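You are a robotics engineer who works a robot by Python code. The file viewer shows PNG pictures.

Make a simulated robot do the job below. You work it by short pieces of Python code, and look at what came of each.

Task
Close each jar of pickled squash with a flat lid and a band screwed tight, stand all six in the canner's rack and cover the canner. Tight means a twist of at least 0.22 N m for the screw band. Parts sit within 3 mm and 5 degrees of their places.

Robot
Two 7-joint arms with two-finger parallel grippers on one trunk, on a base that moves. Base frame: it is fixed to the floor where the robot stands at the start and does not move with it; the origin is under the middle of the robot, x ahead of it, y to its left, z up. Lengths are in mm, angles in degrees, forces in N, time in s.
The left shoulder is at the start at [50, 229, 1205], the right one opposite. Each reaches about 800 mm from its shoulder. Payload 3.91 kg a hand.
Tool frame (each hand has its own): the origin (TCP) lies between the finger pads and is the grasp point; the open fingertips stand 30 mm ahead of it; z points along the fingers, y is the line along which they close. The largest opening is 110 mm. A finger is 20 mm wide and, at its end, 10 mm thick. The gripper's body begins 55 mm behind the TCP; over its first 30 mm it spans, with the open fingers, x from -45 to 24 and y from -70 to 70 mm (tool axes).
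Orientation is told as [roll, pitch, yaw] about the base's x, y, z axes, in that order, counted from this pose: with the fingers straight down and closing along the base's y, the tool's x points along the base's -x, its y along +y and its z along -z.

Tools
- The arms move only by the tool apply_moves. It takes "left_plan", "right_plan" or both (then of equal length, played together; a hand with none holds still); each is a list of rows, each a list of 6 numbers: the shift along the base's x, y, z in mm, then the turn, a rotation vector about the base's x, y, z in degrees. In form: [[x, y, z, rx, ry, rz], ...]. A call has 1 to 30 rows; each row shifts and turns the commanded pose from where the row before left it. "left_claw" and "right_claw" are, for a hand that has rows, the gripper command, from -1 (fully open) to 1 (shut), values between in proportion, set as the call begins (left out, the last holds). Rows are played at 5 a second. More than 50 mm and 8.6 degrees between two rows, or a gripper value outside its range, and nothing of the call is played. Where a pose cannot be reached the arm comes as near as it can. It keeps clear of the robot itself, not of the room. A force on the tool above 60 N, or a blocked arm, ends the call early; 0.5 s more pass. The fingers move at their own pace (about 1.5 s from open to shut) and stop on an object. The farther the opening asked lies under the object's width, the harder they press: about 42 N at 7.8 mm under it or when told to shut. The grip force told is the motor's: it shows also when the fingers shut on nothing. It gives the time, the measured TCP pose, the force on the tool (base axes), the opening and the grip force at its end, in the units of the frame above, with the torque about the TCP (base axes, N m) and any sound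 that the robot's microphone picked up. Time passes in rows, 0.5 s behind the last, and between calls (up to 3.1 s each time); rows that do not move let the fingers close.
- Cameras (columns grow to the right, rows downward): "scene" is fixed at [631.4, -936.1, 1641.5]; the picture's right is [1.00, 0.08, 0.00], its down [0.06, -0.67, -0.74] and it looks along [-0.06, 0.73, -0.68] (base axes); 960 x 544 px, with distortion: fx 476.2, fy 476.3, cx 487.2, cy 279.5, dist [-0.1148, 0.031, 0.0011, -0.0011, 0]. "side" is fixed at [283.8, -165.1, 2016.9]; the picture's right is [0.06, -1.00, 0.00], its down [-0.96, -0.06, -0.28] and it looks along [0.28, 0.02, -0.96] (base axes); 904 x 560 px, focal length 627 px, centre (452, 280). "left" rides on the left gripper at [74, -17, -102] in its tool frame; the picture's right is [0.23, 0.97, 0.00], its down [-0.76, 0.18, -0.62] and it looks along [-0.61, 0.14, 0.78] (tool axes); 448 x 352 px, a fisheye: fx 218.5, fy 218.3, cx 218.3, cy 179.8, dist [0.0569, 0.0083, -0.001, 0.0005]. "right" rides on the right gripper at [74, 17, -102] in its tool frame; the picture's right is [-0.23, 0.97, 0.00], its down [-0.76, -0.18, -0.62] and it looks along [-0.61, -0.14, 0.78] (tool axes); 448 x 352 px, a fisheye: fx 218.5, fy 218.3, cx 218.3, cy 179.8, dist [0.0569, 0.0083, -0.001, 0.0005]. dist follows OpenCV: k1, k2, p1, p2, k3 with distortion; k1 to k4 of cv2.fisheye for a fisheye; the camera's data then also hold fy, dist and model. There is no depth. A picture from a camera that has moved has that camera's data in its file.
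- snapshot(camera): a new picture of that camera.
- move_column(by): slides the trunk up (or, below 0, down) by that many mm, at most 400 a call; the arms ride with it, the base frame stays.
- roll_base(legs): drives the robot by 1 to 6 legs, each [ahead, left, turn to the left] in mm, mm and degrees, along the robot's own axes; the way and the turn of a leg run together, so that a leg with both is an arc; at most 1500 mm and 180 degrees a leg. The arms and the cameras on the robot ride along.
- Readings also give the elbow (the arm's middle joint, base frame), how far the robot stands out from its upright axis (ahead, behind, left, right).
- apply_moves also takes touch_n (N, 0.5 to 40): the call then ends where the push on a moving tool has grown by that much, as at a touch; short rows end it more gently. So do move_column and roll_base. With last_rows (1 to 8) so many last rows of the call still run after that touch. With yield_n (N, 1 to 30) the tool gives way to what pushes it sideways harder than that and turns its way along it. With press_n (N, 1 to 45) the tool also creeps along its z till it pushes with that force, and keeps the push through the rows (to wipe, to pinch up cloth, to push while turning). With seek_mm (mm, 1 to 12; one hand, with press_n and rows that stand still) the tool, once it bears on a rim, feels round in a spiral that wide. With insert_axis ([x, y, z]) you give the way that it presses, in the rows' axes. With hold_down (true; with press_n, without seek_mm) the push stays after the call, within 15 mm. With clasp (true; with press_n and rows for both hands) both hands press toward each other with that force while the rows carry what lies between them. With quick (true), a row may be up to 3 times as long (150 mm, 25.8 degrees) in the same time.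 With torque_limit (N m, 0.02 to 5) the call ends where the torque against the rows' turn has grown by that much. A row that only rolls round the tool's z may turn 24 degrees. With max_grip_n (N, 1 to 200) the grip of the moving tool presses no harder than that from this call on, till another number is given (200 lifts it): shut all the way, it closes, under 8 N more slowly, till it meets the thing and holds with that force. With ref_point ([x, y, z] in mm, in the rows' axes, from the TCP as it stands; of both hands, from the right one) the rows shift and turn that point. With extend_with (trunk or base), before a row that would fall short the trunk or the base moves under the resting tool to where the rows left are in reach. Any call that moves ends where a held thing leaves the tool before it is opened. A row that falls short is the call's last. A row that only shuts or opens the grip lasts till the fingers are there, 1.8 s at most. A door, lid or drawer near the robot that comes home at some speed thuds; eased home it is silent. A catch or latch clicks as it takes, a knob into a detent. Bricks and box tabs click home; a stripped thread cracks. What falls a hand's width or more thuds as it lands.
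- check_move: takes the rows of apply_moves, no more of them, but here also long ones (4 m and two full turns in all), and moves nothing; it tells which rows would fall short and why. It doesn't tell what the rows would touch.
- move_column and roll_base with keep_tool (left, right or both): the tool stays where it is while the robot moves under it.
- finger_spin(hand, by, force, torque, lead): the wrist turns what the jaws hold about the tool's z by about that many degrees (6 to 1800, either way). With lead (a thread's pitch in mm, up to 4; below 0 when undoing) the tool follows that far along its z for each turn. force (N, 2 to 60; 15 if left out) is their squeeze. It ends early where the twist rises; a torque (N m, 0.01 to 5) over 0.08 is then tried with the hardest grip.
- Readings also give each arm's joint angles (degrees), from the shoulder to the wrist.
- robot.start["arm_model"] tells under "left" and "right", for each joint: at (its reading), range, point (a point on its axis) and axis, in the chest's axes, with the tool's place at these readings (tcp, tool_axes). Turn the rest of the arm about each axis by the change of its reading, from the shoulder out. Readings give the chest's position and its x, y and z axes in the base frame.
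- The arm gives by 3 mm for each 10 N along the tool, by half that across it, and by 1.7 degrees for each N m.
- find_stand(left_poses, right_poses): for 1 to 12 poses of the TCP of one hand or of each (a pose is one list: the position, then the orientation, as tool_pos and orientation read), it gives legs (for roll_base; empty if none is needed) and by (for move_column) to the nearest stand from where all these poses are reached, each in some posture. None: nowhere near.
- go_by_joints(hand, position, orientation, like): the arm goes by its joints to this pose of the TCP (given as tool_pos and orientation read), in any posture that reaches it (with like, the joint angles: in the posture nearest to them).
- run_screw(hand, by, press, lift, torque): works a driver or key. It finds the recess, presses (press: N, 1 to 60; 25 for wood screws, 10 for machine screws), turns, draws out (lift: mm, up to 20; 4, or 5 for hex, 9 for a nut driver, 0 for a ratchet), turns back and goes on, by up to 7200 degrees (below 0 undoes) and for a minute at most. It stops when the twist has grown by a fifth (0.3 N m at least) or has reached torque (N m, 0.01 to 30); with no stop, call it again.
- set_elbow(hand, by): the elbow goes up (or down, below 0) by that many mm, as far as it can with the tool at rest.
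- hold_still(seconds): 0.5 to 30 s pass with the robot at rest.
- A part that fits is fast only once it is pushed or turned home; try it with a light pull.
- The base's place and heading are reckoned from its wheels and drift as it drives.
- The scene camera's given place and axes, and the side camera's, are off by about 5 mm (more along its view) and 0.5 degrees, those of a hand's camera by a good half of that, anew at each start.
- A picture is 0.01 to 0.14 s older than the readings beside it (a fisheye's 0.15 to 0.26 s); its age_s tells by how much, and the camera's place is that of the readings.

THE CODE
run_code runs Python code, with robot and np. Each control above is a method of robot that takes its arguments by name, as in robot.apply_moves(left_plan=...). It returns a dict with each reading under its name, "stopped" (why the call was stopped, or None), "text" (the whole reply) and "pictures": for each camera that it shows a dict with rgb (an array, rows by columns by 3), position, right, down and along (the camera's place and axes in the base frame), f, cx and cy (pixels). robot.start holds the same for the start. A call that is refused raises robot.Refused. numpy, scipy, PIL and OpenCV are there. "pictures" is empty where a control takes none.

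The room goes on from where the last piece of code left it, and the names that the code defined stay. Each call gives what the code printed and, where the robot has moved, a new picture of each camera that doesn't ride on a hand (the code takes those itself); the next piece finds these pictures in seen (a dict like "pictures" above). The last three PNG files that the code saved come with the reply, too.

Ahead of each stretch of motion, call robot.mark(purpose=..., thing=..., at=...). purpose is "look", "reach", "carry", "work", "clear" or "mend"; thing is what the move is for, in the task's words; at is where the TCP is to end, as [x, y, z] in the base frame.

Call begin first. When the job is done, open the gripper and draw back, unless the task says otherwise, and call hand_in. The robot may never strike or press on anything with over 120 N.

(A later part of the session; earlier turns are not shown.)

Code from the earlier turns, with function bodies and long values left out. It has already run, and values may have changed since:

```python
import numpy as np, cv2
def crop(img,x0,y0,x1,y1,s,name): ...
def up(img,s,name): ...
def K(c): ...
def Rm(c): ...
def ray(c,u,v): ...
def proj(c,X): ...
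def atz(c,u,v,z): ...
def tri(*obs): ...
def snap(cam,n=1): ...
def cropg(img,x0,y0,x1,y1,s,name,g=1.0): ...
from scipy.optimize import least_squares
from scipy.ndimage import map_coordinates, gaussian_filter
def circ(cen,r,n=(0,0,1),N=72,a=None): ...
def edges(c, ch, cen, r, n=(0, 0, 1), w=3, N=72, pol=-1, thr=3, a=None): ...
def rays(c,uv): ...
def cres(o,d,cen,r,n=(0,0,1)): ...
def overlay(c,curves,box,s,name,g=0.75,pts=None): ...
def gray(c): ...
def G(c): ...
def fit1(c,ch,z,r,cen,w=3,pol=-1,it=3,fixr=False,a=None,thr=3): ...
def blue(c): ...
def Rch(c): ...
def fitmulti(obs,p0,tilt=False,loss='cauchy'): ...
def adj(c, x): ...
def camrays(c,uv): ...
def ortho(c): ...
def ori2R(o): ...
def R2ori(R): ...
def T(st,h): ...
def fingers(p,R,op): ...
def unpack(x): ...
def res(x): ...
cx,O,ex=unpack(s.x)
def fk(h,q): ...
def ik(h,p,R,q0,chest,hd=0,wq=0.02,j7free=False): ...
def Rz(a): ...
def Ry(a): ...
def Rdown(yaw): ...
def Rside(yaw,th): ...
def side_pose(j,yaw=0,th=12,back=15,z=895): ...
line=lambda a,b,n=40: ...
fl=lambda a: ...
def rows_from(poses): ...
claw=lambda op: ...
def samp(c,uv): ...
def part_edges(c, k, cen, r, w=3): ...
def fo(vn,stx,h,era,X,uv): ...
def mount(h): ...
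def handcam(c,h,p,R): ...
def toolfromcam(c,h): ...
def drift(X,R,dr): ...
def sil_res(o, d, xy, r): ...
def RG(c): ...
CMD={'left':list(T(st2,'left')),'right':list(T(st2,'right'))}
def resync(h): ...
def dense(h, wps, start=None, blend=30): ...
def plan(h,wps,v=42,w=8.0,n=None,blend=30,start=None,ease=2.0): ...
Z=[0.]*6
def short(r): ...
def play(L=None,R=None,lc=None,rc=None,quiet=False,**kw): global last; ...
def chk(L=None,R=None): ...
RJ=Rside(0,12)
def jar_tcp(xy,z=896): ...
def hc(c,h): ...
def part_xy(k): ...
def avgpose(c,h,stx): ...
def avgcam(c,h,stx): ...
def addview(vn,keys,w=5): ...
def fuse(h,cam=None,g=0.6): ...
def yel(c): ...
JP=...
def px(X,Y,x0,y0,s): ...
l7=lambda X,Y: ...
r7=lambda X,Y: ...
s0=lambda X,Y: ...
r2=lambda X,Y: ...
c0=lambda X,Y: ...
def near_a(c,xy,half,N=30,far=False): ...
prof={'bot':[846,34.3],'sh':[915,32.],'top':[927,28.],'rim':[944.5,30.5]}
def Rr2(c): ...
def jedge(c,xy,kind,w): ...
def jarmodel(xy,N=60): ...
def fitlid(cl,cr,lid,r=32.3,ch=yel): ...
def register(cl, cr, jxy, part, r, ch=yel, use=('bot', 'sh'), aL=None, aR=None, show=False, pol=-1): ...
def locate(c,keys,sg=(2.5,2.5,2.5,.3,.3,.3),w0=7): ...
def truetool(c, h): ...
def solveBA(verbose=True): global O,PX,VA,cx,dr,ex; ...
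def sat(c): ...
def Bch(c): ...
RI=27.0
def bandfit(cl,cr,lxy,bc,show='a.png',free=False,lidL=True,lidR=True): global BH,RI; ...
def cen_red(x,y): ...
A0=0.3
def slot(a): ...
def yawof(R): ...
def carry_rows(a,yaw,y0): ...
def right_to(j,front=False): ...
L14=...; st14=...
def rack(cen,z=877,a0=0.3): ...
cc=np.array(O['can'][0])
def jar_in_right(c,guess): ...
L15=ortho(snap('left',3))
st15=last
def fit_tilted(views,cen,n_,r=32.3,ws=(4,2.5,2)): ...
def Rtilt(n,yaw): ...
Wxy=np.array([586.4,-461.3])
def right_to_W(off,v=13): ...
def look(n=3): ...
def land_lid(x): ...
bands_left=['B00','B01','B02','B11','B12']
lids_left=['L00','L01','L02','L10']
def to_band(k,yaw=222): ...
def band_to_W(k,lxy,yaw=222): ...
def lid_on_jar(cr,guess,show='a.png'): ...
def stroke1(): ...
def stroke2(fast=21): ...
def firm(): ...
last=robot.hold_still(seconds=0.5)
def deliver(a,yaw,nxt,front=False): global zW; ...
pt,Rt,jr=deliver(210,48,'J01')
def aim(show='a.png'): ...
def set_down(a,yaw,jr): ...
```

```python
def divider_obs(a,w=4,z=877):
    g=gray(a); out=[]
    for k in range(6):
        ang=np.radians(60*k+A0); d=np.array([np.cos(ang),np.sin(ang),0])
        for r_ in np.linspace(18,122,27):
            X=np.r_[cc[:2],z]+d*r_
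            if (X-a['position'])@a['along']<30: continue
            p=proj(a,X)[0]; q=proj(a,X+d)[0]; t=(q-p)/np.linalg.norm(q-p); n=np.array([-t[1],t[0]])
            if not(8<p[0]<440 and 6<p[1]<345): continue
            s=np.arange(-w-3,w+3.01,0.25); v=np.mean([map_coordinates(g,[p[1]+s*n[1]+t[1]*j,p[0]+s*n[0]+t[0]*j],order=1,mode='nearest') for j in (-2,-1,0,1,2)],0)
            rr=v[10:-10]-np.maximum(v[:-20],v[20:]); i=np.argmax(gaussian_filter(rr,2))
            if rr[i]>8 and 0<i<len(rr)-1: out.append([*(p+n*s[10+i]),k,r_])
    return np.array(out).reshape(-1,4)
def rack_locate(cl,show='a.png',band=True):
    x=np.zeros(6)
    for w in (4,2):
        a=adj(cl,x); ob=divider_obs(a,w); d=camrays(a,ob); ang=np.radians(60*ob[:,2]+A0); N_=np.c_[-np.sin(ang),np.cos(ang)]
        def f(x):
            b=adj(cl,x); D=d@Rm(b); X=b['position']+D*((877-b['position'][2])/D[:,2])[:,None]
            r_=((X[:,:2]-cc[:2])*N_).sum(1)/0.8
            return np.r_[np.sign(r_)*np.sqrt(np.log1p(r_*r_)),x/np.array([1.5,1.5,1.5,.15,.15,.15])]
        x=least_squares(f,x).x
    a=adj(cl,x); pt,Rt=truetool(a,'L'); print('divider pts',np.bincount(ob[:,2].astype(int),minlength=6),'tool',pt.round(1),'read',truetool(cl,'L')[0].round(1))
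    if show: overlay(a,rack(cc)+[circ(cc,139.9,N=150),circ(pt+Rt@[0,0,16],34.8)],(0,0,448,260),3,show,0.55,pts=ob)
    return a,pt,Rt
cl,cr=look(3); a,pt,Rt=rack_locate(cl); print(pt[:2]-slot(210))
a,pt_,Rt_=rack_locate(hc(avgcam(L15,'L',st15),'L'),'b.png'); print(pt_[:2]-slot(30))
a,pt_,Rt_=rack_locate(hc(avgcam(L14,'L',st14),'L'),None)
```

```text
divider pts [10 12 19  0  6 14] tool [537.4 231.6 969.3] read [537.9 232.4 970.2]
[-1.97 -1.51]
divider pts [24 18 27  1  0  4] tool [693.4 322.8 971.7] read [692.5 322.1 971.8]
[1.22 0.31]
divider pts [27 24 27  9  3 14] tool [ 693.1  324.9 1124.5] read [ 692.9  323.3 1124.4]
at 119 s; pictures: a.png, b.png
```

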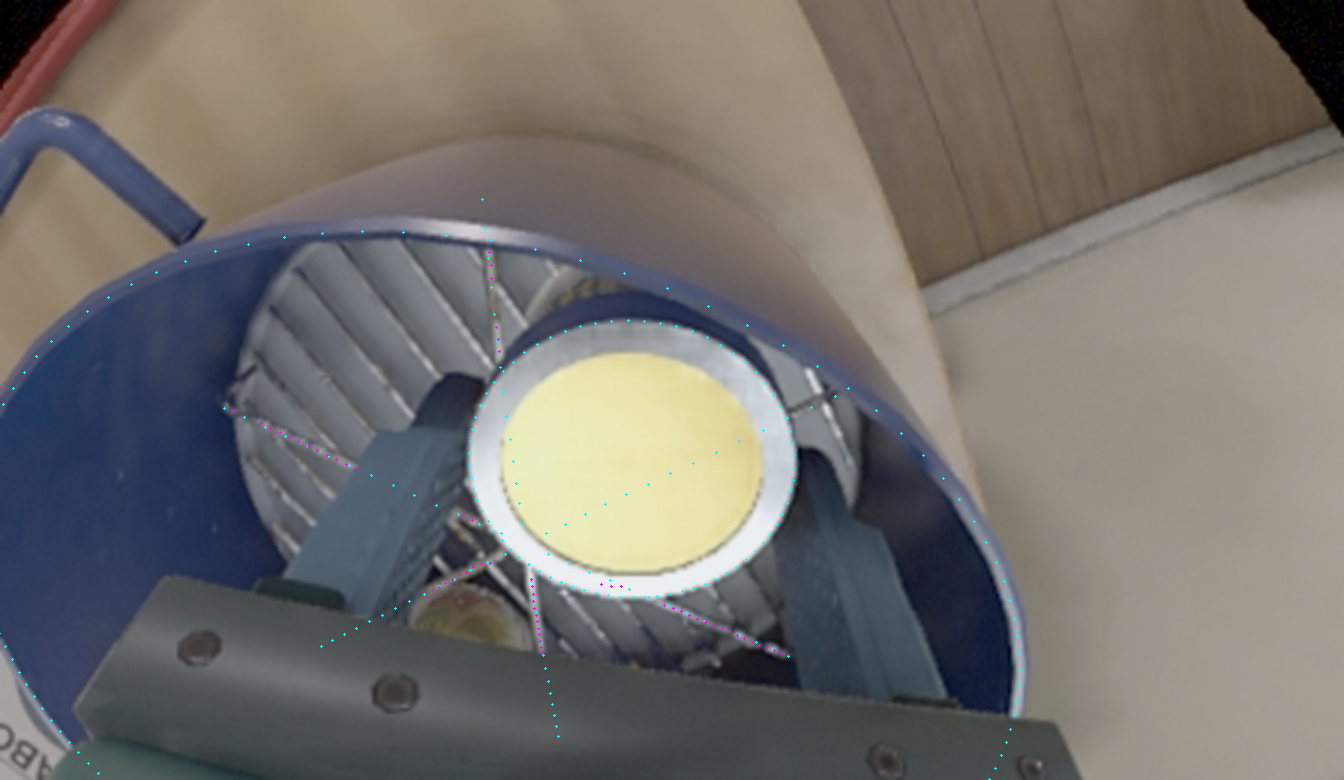

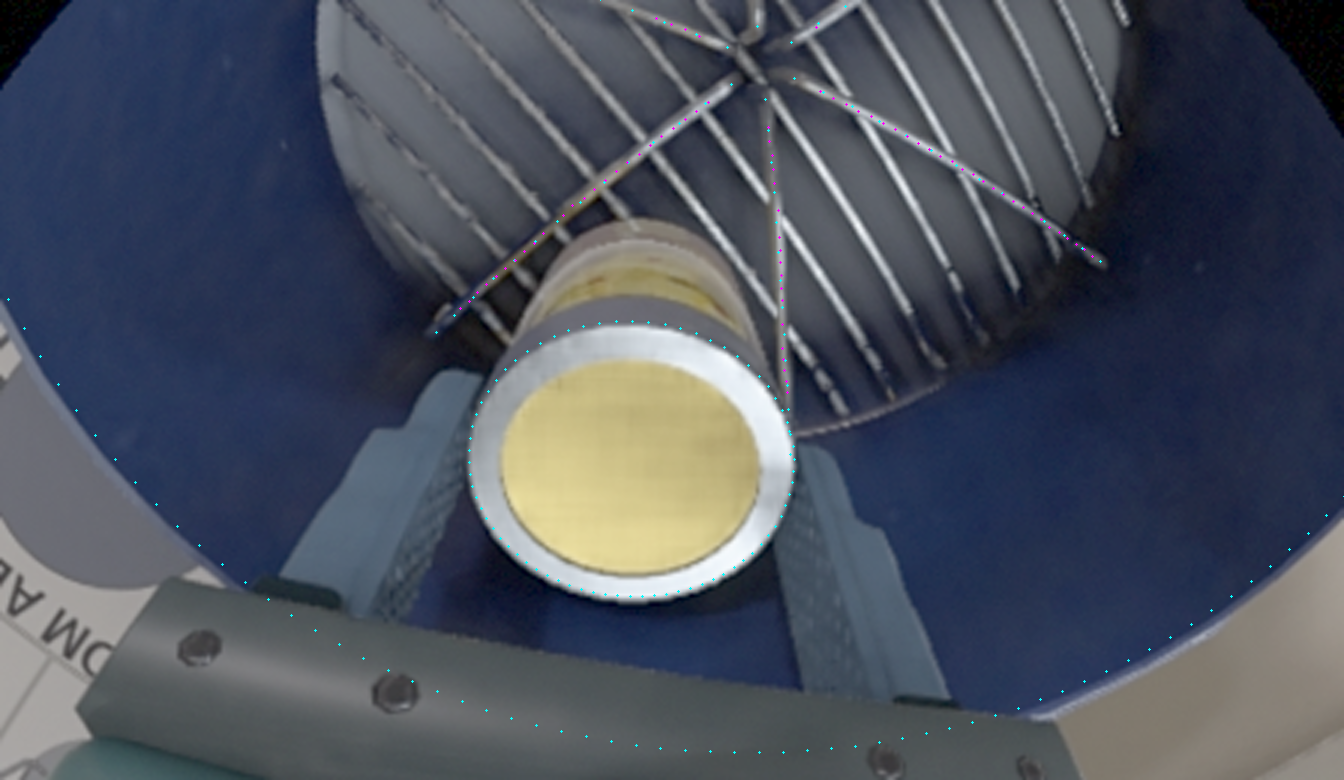

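```python
play([[0.3,0.3,3.5,0,0,0],[1.1,1.0,0.3,0,0,0],[0,0,-1.9,0,0,0],[0,0,-1.4,0,0,0],Z],[Z]*5,rc=1.0)
cl,cr=look(2); a,pt,Rt=rack_locate(cl,None); print(pt[:2]-slot(210))
jr=jar_in_right(cr,JP['J01']); print(jr)
ZL=888.2
def to_lid(k,yaw,off):
    p=CMD['left'][0].copy(); y0=yawof(CMD['left'][1]); q=part_xy(k); f=lambda t:Rdown(y0+(yaw-y0)*t)
    robot.mark(purpose='clear',thing='jar in the rack',at=fl(p+[0,0,85]))
    Lr=[Z]+plan('left',[(np.r_[p[:2],1058],f(0),26),(np.r_[p[0]*.3+q[0]*.7,max(min(p[1]-30,70),q[1]+50),1056],f(.6),50),(np.r_[q,ZL+70],f(.97),30),(np.r_[q,ZL+26],f(1))],ease=2.5)+[Z]
    Rr_=right_to_W(off); print(len(Lr),len(Rr_))
    assert max(len(Lr),len(Rr_))<=30 and chk(Lr,Rr_)
    robot.mark(purpose='reach',thing='flat lid; next jar to the work place',at=fl(np.r_[q,ZL]))
    play(Lr,Rr_,lc=claw(78))
    cl,cr=look(); a,m,n=locate(cl,bands_left+lids_left,w0=5); pt,Rt=truetool(a,'L'); print('true-cmd',pt-CMD['left'][0],round(m,2),n,R2ori(Rt))
    CMD['left'][0]=pt.copy()
    overlay(a,[circ(O[j][0],O[j][1],N=60) for j in bands_left+lids_left],(0,0,448,260),2.2,'b.png',0.8)
    jr=jar_in_right(cr,Wxy); print(jr)
    return m,jr
```

```text
t120.4 stopped=None
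 l [540.1, 233.5, 969.2] [-0.3, 0.1, 46.4] F[0.9, 0.6, -0.1] T[0.03, 0.01, -0.01] op69.2 g37.6 q[73, 117, -89, 109, -87, 74, -125]
 r [670.4, -462.6, 897.3] [-0.4, 78.4, 178.7] F[0.1, -1.0, 0.8] T[0.01, 0.02, 0.0] op68.9 g42.1 q[25, 22, -56, 95, -36, -38, -108] chestz 1205.1
divider pts [ 9 13 15  0  5 12] tool [539.3 233.3 968.9] read [539.8 234.1 969.7]
[0.01 0.15]
(array([ 686.13, -462.82]), array([15.52,  0.01]), np.float64(0.07260032600659372))
at 120 s; pictures: scene, side
```

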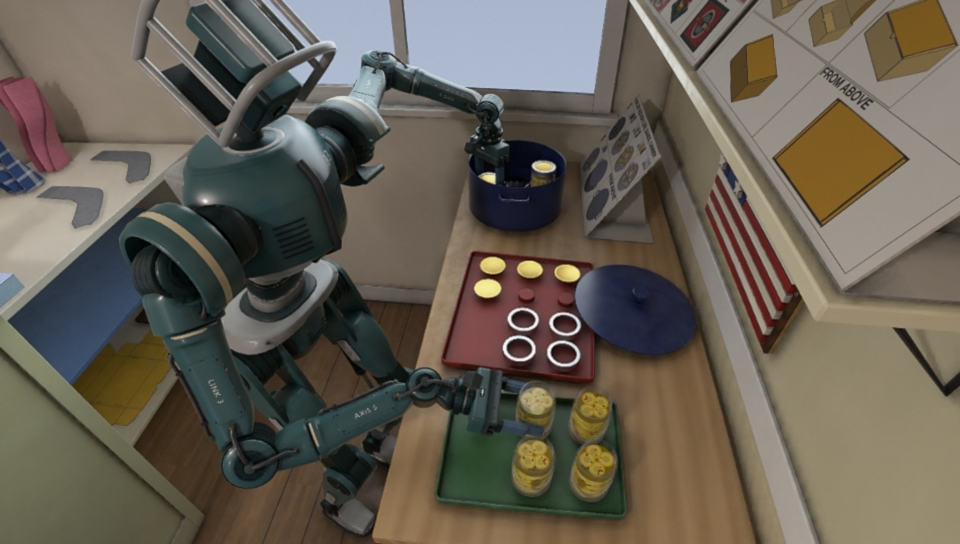

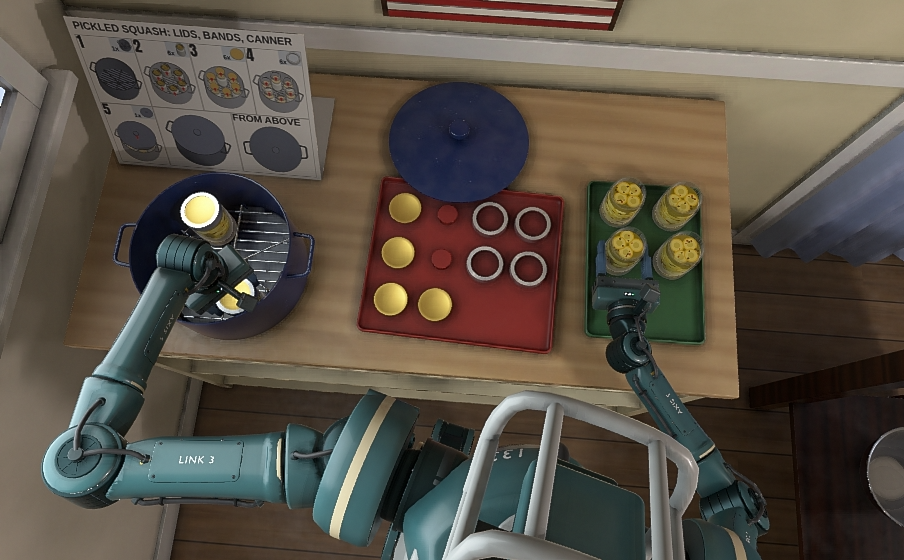

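```python
CMD['left'][0]=np.array([539.5,233.6,967.5]); fuse('right',None,0.7)
def lid_to_W(k,yaw,jxy):
    q=part_xy(k)
    play(plan('left',[(np.r_[q,ZL],Rdown(yaw))],v=14),quiet=True)
    play([Z,Z],lc=1.0,max_grip_n=10); assert 58<last['left_opening']<66
    lids_left.remove(k); p=CMD['left'][0].copy(); u=(q-jxy)/np.linalg.norm(q-jxy); f=lambda t:Rdown(yaw+(180-yaw)*t)
    Lr=plan('left',[(p+[0,0,45],f(.05),25),(np.r_[jxy+u*150,1005],f(.7),70),(np.r_[jxy+u*10,1003],f(1),16),(np.r_[jxy,984],f(1))],v=42,ease=2.5)+[Z,Z]
    assert chk(Lr)
    robot.mark(purpose='carry',thing='flat lid onto the jar',at=fl(np.r_[jxy,973]))
    play(Lr); cl,cr=look(); x=register(cl,cr,jxy,[*jxy,957],32.3,use=('bot',),show='a.png')
    pt,Rt=truetool(adj(cl,x[7:13]),'L'); print('lid in tool',(Rt.T@(x[2:5]-pt)).round(1)); CMD['left'][0]=pt.copy()
    return x
m,jr=to_lid('L00',132,jr[1])
if m<0.3: x=lid_to_W('L00',132,jr[0])
```

```text
18 12
t124.2 stopped=None
 l [571.7, -29.7, 915.3] [-0.3, -0.1, 132.5] F[-0.2, 0.1, -0.8] T[0.0, 0.01, -0.01] op77.9 g0.1 q[55, 81, -74, 126, -106, 78, 16]
 r [573.2, -460.7, 907.1] [-0.3, 79.0, 179.4] F[2.6, -1.2, 13.7] T[-0.04, 0.0, 0.01] op68.3 g41.7 q[12, 33, -56, 115, -42, -44, -106] chestz 1206.6
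true-cmd [0.23 0.13 4.86] 0.25 [('L00', 72), ('L01', 49), ('L10', 72)] [ -0.05  -0.36 132.15]
(array([ 585.72, -462.33]), array([13.41, -1.25]), np.float64(0.3193327147314058))
t127.2 stopped=None
 l [571.1, -28.9, 885.9] [-0.4, 0.2, 132.3] F[-0.2, 1.3, 3.2] T[0.0, 0.02, -0.01] op62.0 g9.3 q[55, 80, -80, 124, -110, 74, 17]
 r [573.0, -460.6, 907.0] [-0.4, 78.8, 179.3] F[1.3, -1.2, 15.6] T[-0.01, 0.05, -0.02] op68.3 g41.8 q[12, 33, -56, 115, -42, -44, -106] chestz 1207.3
t131.1 stopped=None
 l [585.2, -461.5, 981.1] [0.0, 0.3, 180.1] F[0.4, -0.4, -0.7] T[0.0, -0.02, 0.01] op62.0 g8.9 q[78, 0, -80, 72, -104, 95, 89]
 r [572.9, -460.5, 907.0] [-0.5, 78.7, 179.2] F[1.6, -0.4, 14.2] T[-0.02, 0.05, 0.02] op68.3 g41.4 q[12, 33, -56, 115, -42, -44, -106] chestz 1206.3
jar [ 584.2 -461.7] part [ 585.6 -461.4  956.9] tilt [0.  0.6] off [1.38 0.31] res 0.3 [11, 14, 92, 74]
lid in tool [ 0.2  0.  24.8]
at 131 s; pictures: scene, side, b.png, a.png
```

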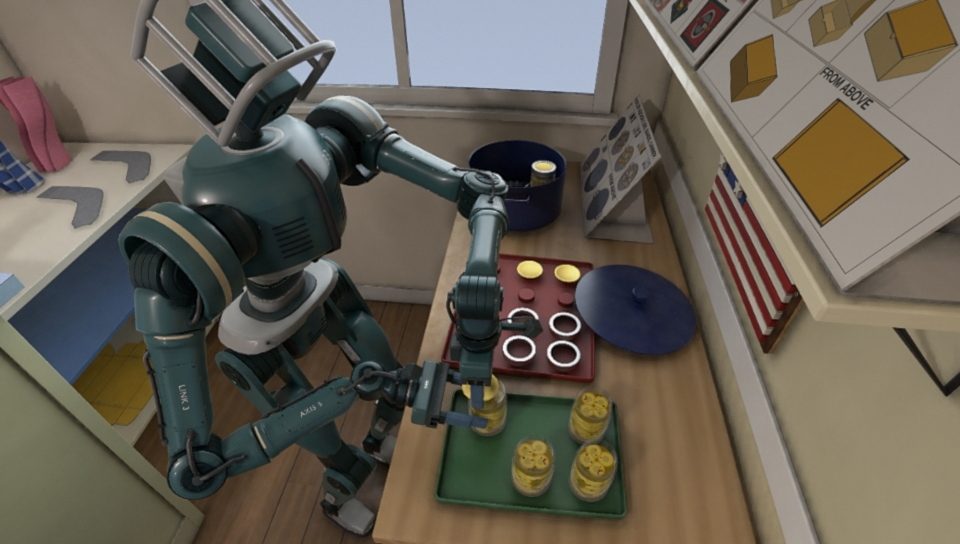

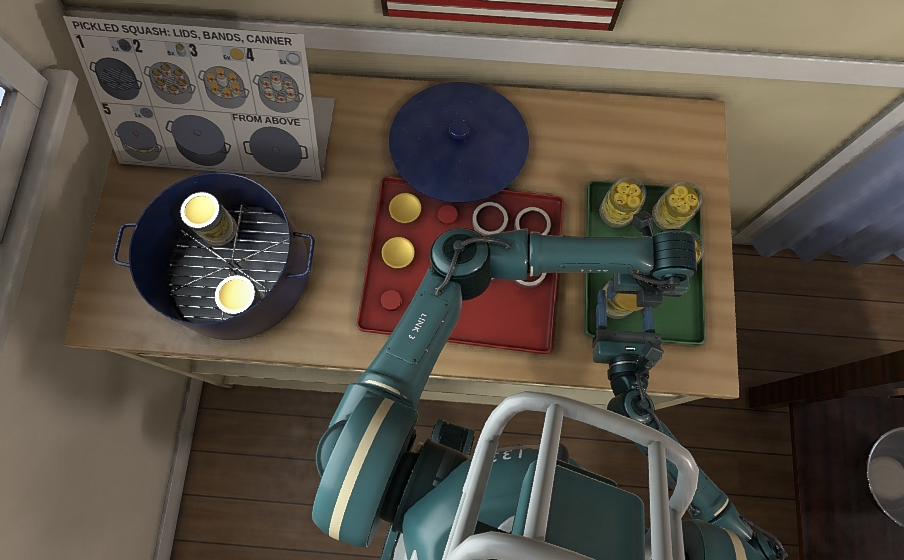

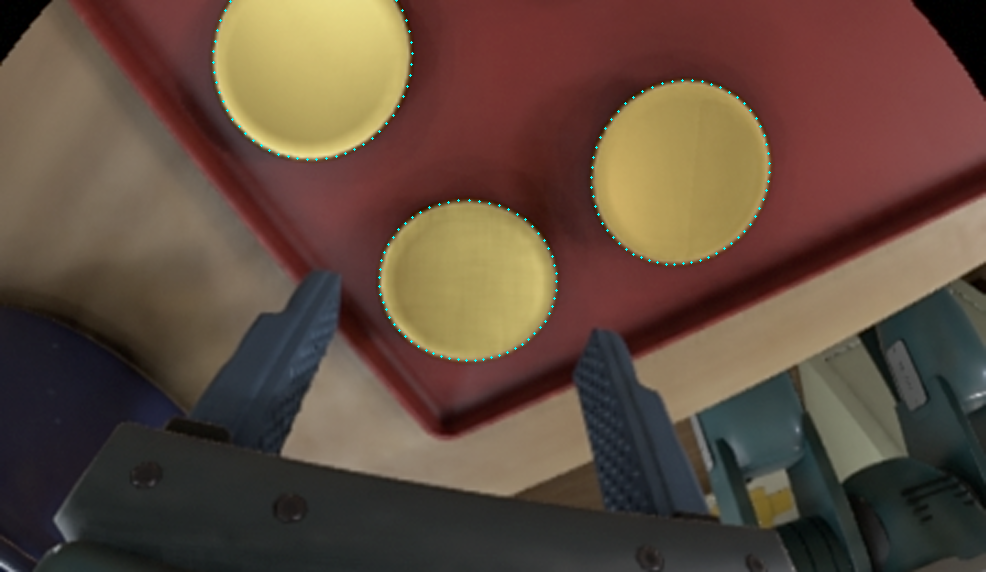

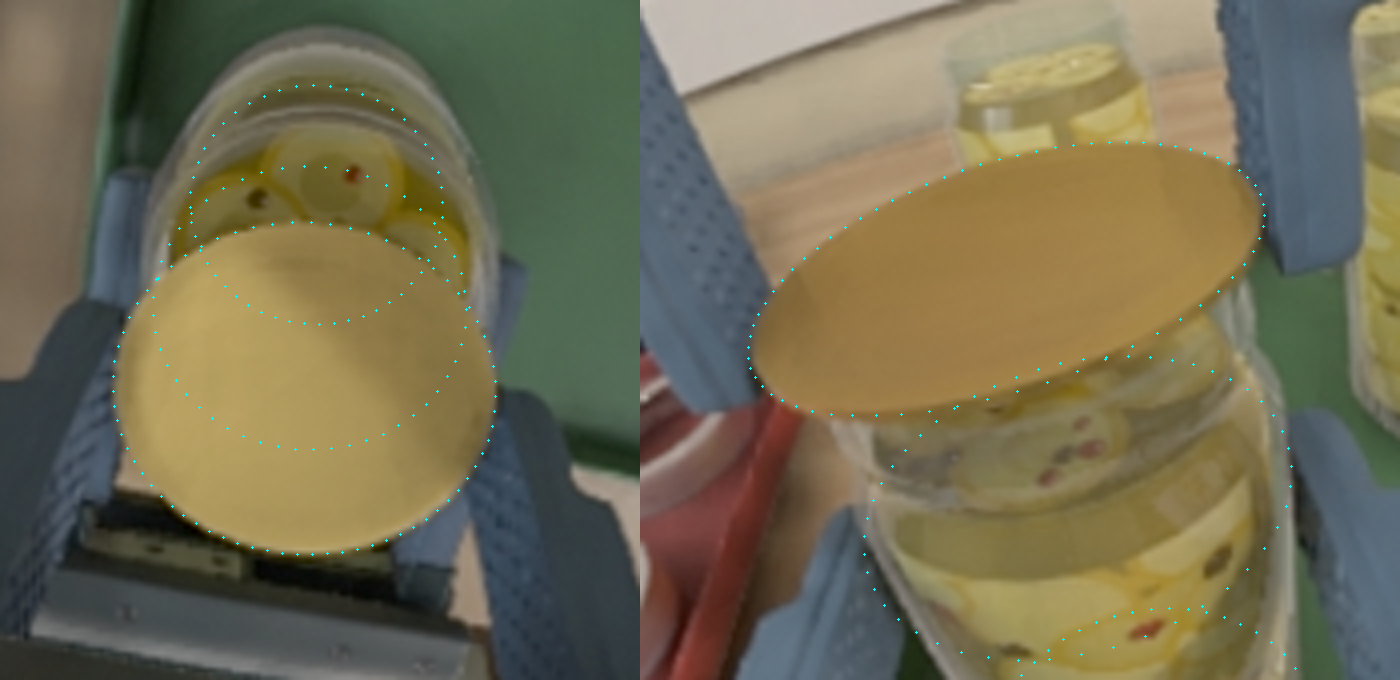

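```python
import inspect
from PIL import Image
S1=snap('scene',3); C1=snap('side',3); cl,cr=look()
print(prof)
print(proj(VA['S0'],np.array([[600,-461,900.]])),proj(VA['C0'],np.array([[600,-461,900.]])))
a=cropg(S1['rgb'],370,170,670,400,3,'a.png',0.8)
b=np.hstack([cropg(cl['rgb'],0,0,448,352,2,'b.png',0.8),cropg(cr['rgb'],0,0,448,352,2,'b.png',0.8)]); Image.fromarray(b).save('b.png')
cropg(C1['rgb'],520,120,820,420,3,'c.png',0.8);
```

```text
{'bot': [np.float64(847.6755672254227), np.float64(34.913465720113216)], 'sh': [np.float64(919.1086772200713), np.float64(32.195002885980266)], 'top': [np.float64(927.2422808334005), np.float64(27.811434076735235)], 'rim': [np.float64(944.0567359609762), np.float64(27.818625951755433)]}
[[622.66 293.6 ]] [[487.84 404.49]]
at 131 s; pictures: a.png, b.png, c.png
```

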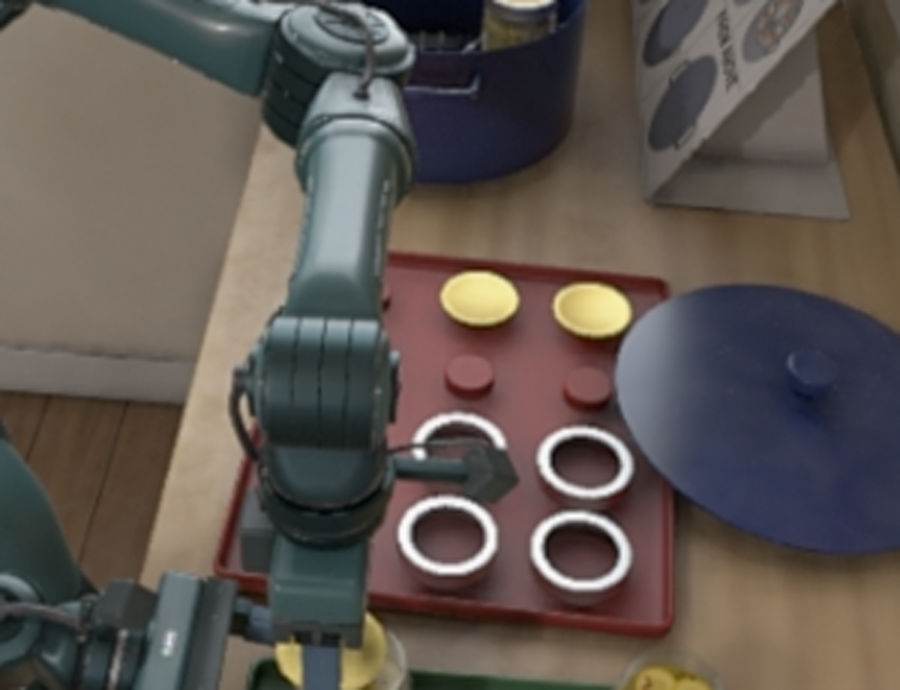

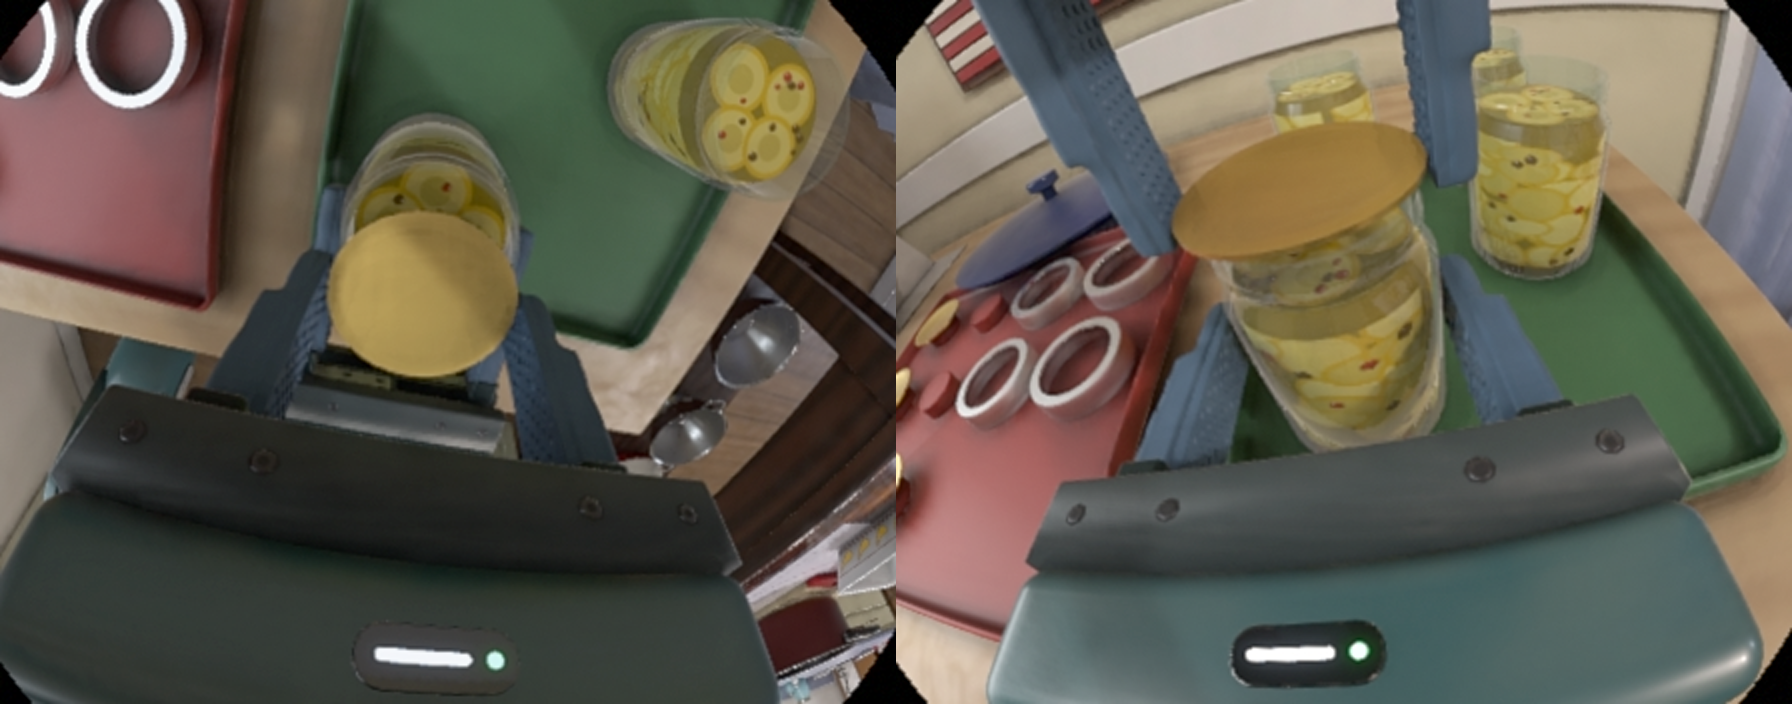

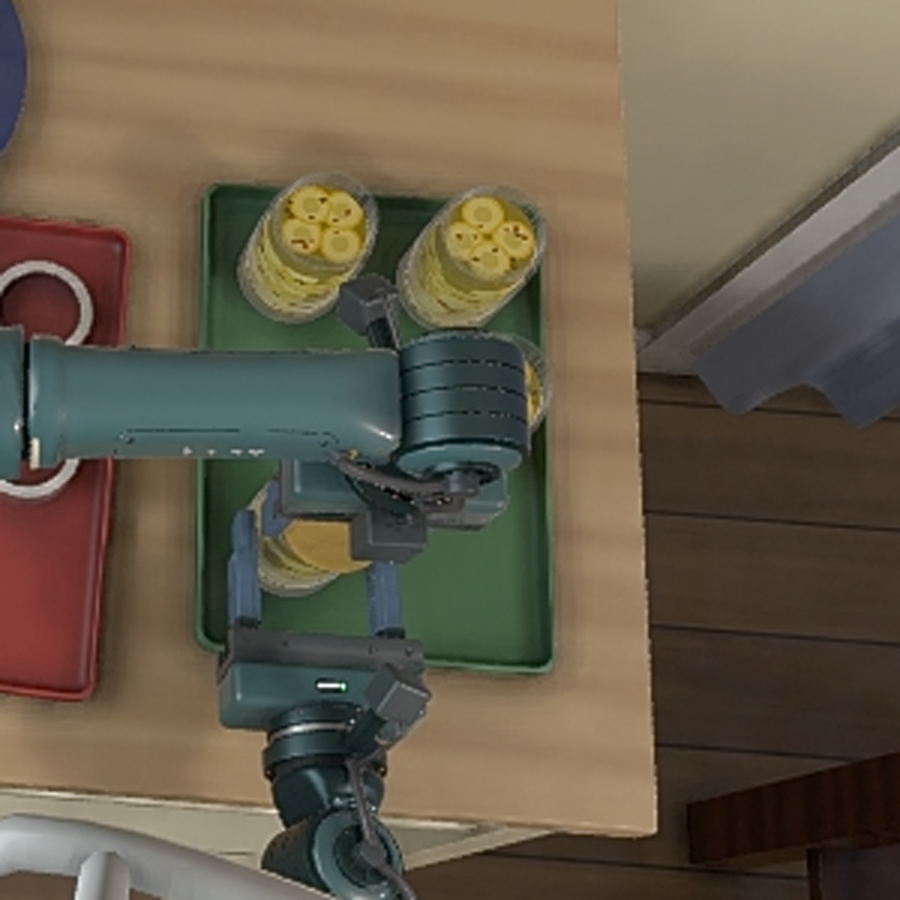

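```python
S0=VA['S0']; C0=VA['C0']
print(proj(S1,np.array([[600,-461,900.]])),proj(S0,np.array([[600,-461,900.]])), S1['rgb'].shape,S0['rgb'].shape)
print(proj(C1,np.array([[600,-461,900.]])),proj(C0,np.array([[600,-461,900.]])), C1['rgb'].shape,C0['rgb'].shape)
a=cropg(S1['rgb'],340,310,640,500,4,'a.png',0.8)
b=np.hstack([cropg(C0['rgb'],570,160,730,380,4,'b.png',0.8),cropg(C1['rgb'],570,160,730,380,4,'b.png',0.8)]); Image.fromarray(b).save('b.png')
cropg(S0['rgb'],340,310,640,500,4,'c.png',0.8);
print(VA.keys())
```

```text
[[491.39 403.71]] [[622.66 293.6 ]] (544, 960, 3) (560, 904, 3)
[[622.31 293.82]] [[487.84 404.49]] (560, 904, 3) (544, 960, 3)
dict_keys(['S0', 'C0', 'L0', 'R0', 'R1', 'R2', 'L2', 'L5', 'R3', 'L3', 'L7', 'R7', 'L6', 'L10', 'L9'])
at 131 s; pictures: a.png, b.png, c.png
```

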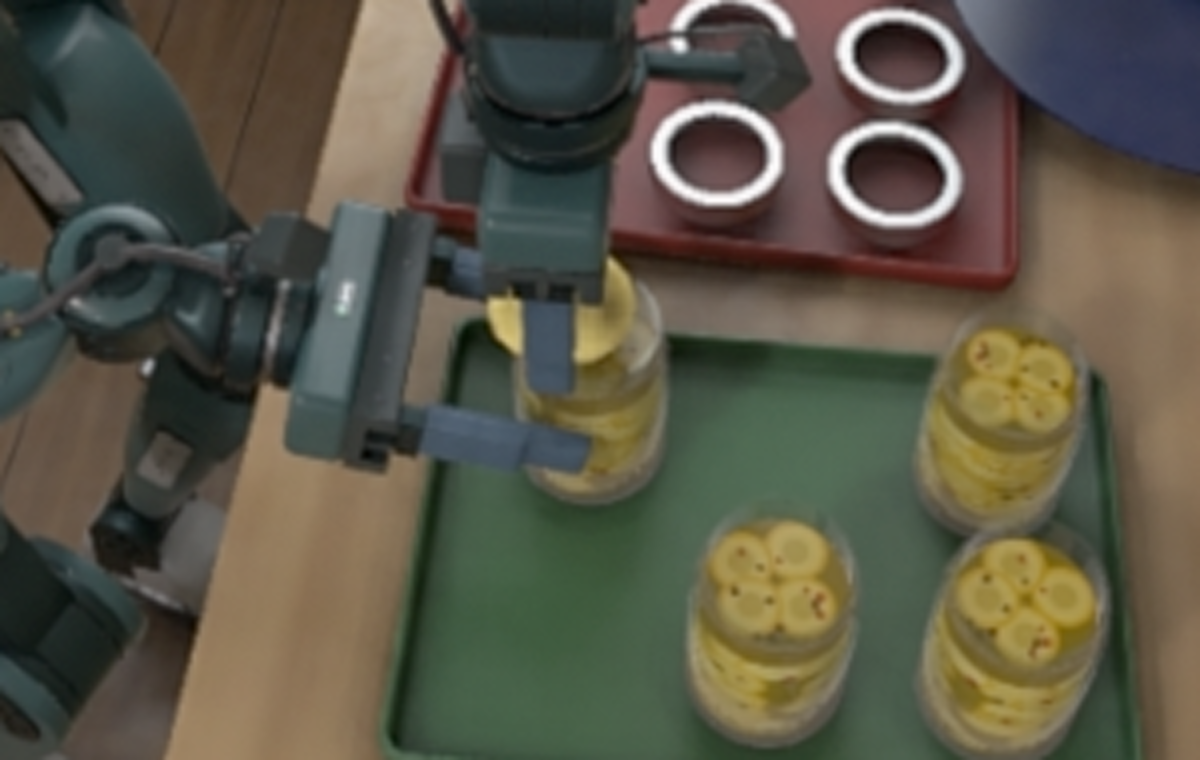

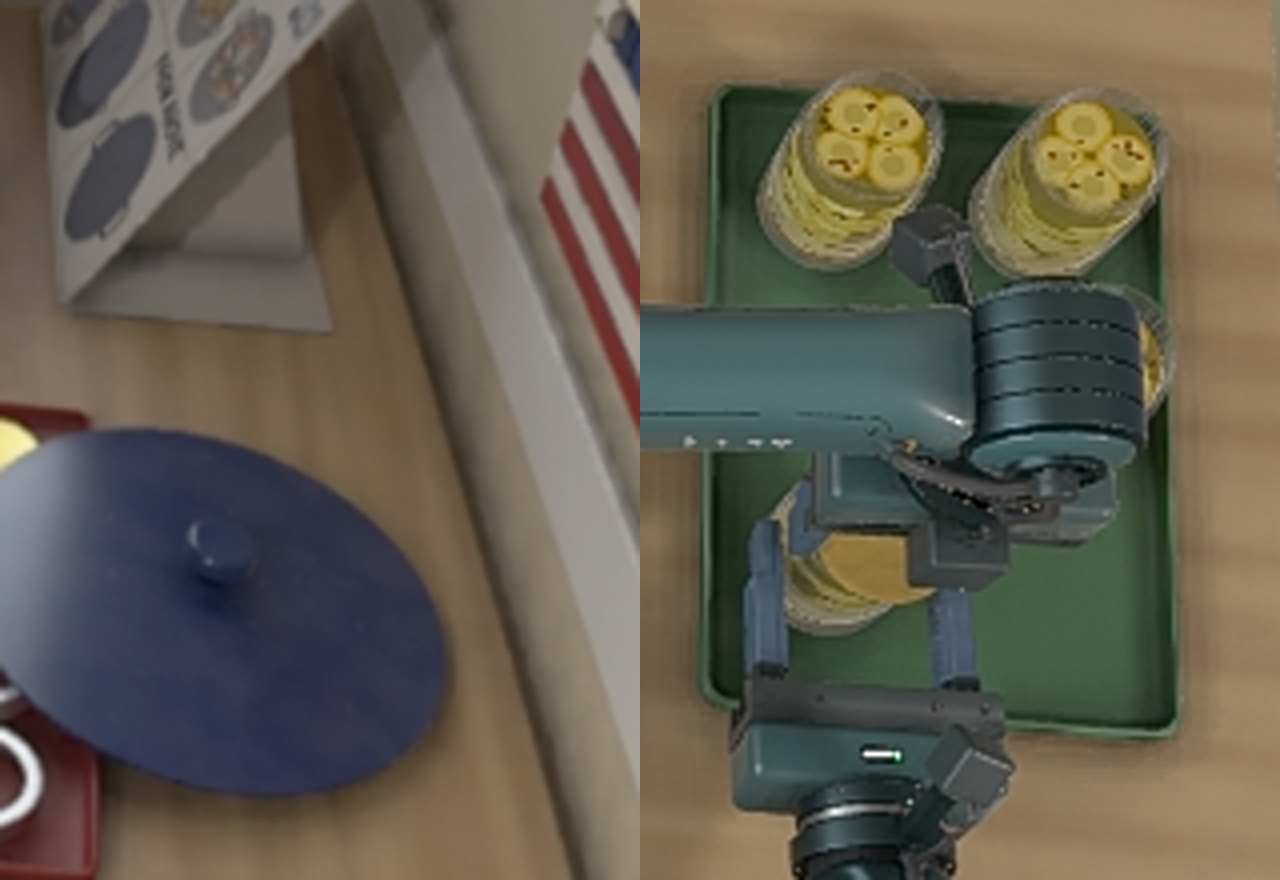

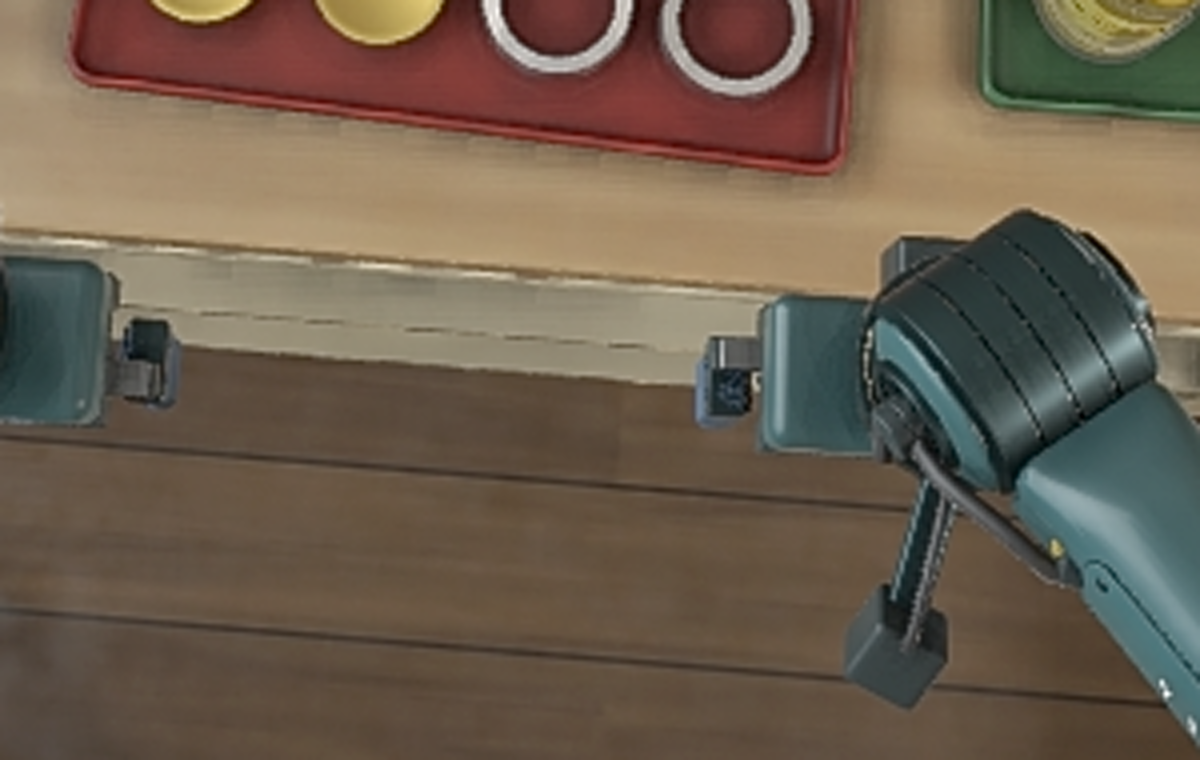

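```python
def jarcurves(b,n=(0,0,1),N=48):
    n=np.array(n,float); n/=np.linalg.norm(n); b=np.array(b,float)
    return [circ(b+n*(prof[k][0]-843.5),prof[k][1],n,N=N) for k in ('bot','sh','rim')]
Sc=dict(C0); Sc['rgb']=S1['rgb']; Sd=dict(S0); Sd['rgb']=C1['rgb']
def showjar(b,n=(0,0,1),extra=True):
    cv=jarcurves(b,n)+(jarcurves([*JP['J11'],843.5]) if extra else [])
    i1=overlay(cl,cv,(150,40,290,200),6,None,0.8); i2=overlay(cr,cv,(140,70,290,240),6,None,0.8)
    h=min(i1.shape[0],i2.shape[0]); Image.fromarray(np.hstack([i1[:h],i2[:h]])).save('a.png')
    overlay(Sc,cv,(455,365,565,505),8,'b.png',0.8)
    overlay(Sd,cv,(590,265,660,330),10,'c.png',0.8)
print(JP)
showjar([602,-461,843.5])
```

```text
{'J00': array([ 586.18, -460.31]), 'J01': array([ 686.74, -461.6 ]), 'J02': array([ 787.52, -462.14]), 'J10': array([ 585.4 , -565.67]), 'J11': array([ 685.45, -566.49]), 'J12': array([ 785.39, -567.77])}
at 131 s; pictures: a.png, b.png, c.png
```

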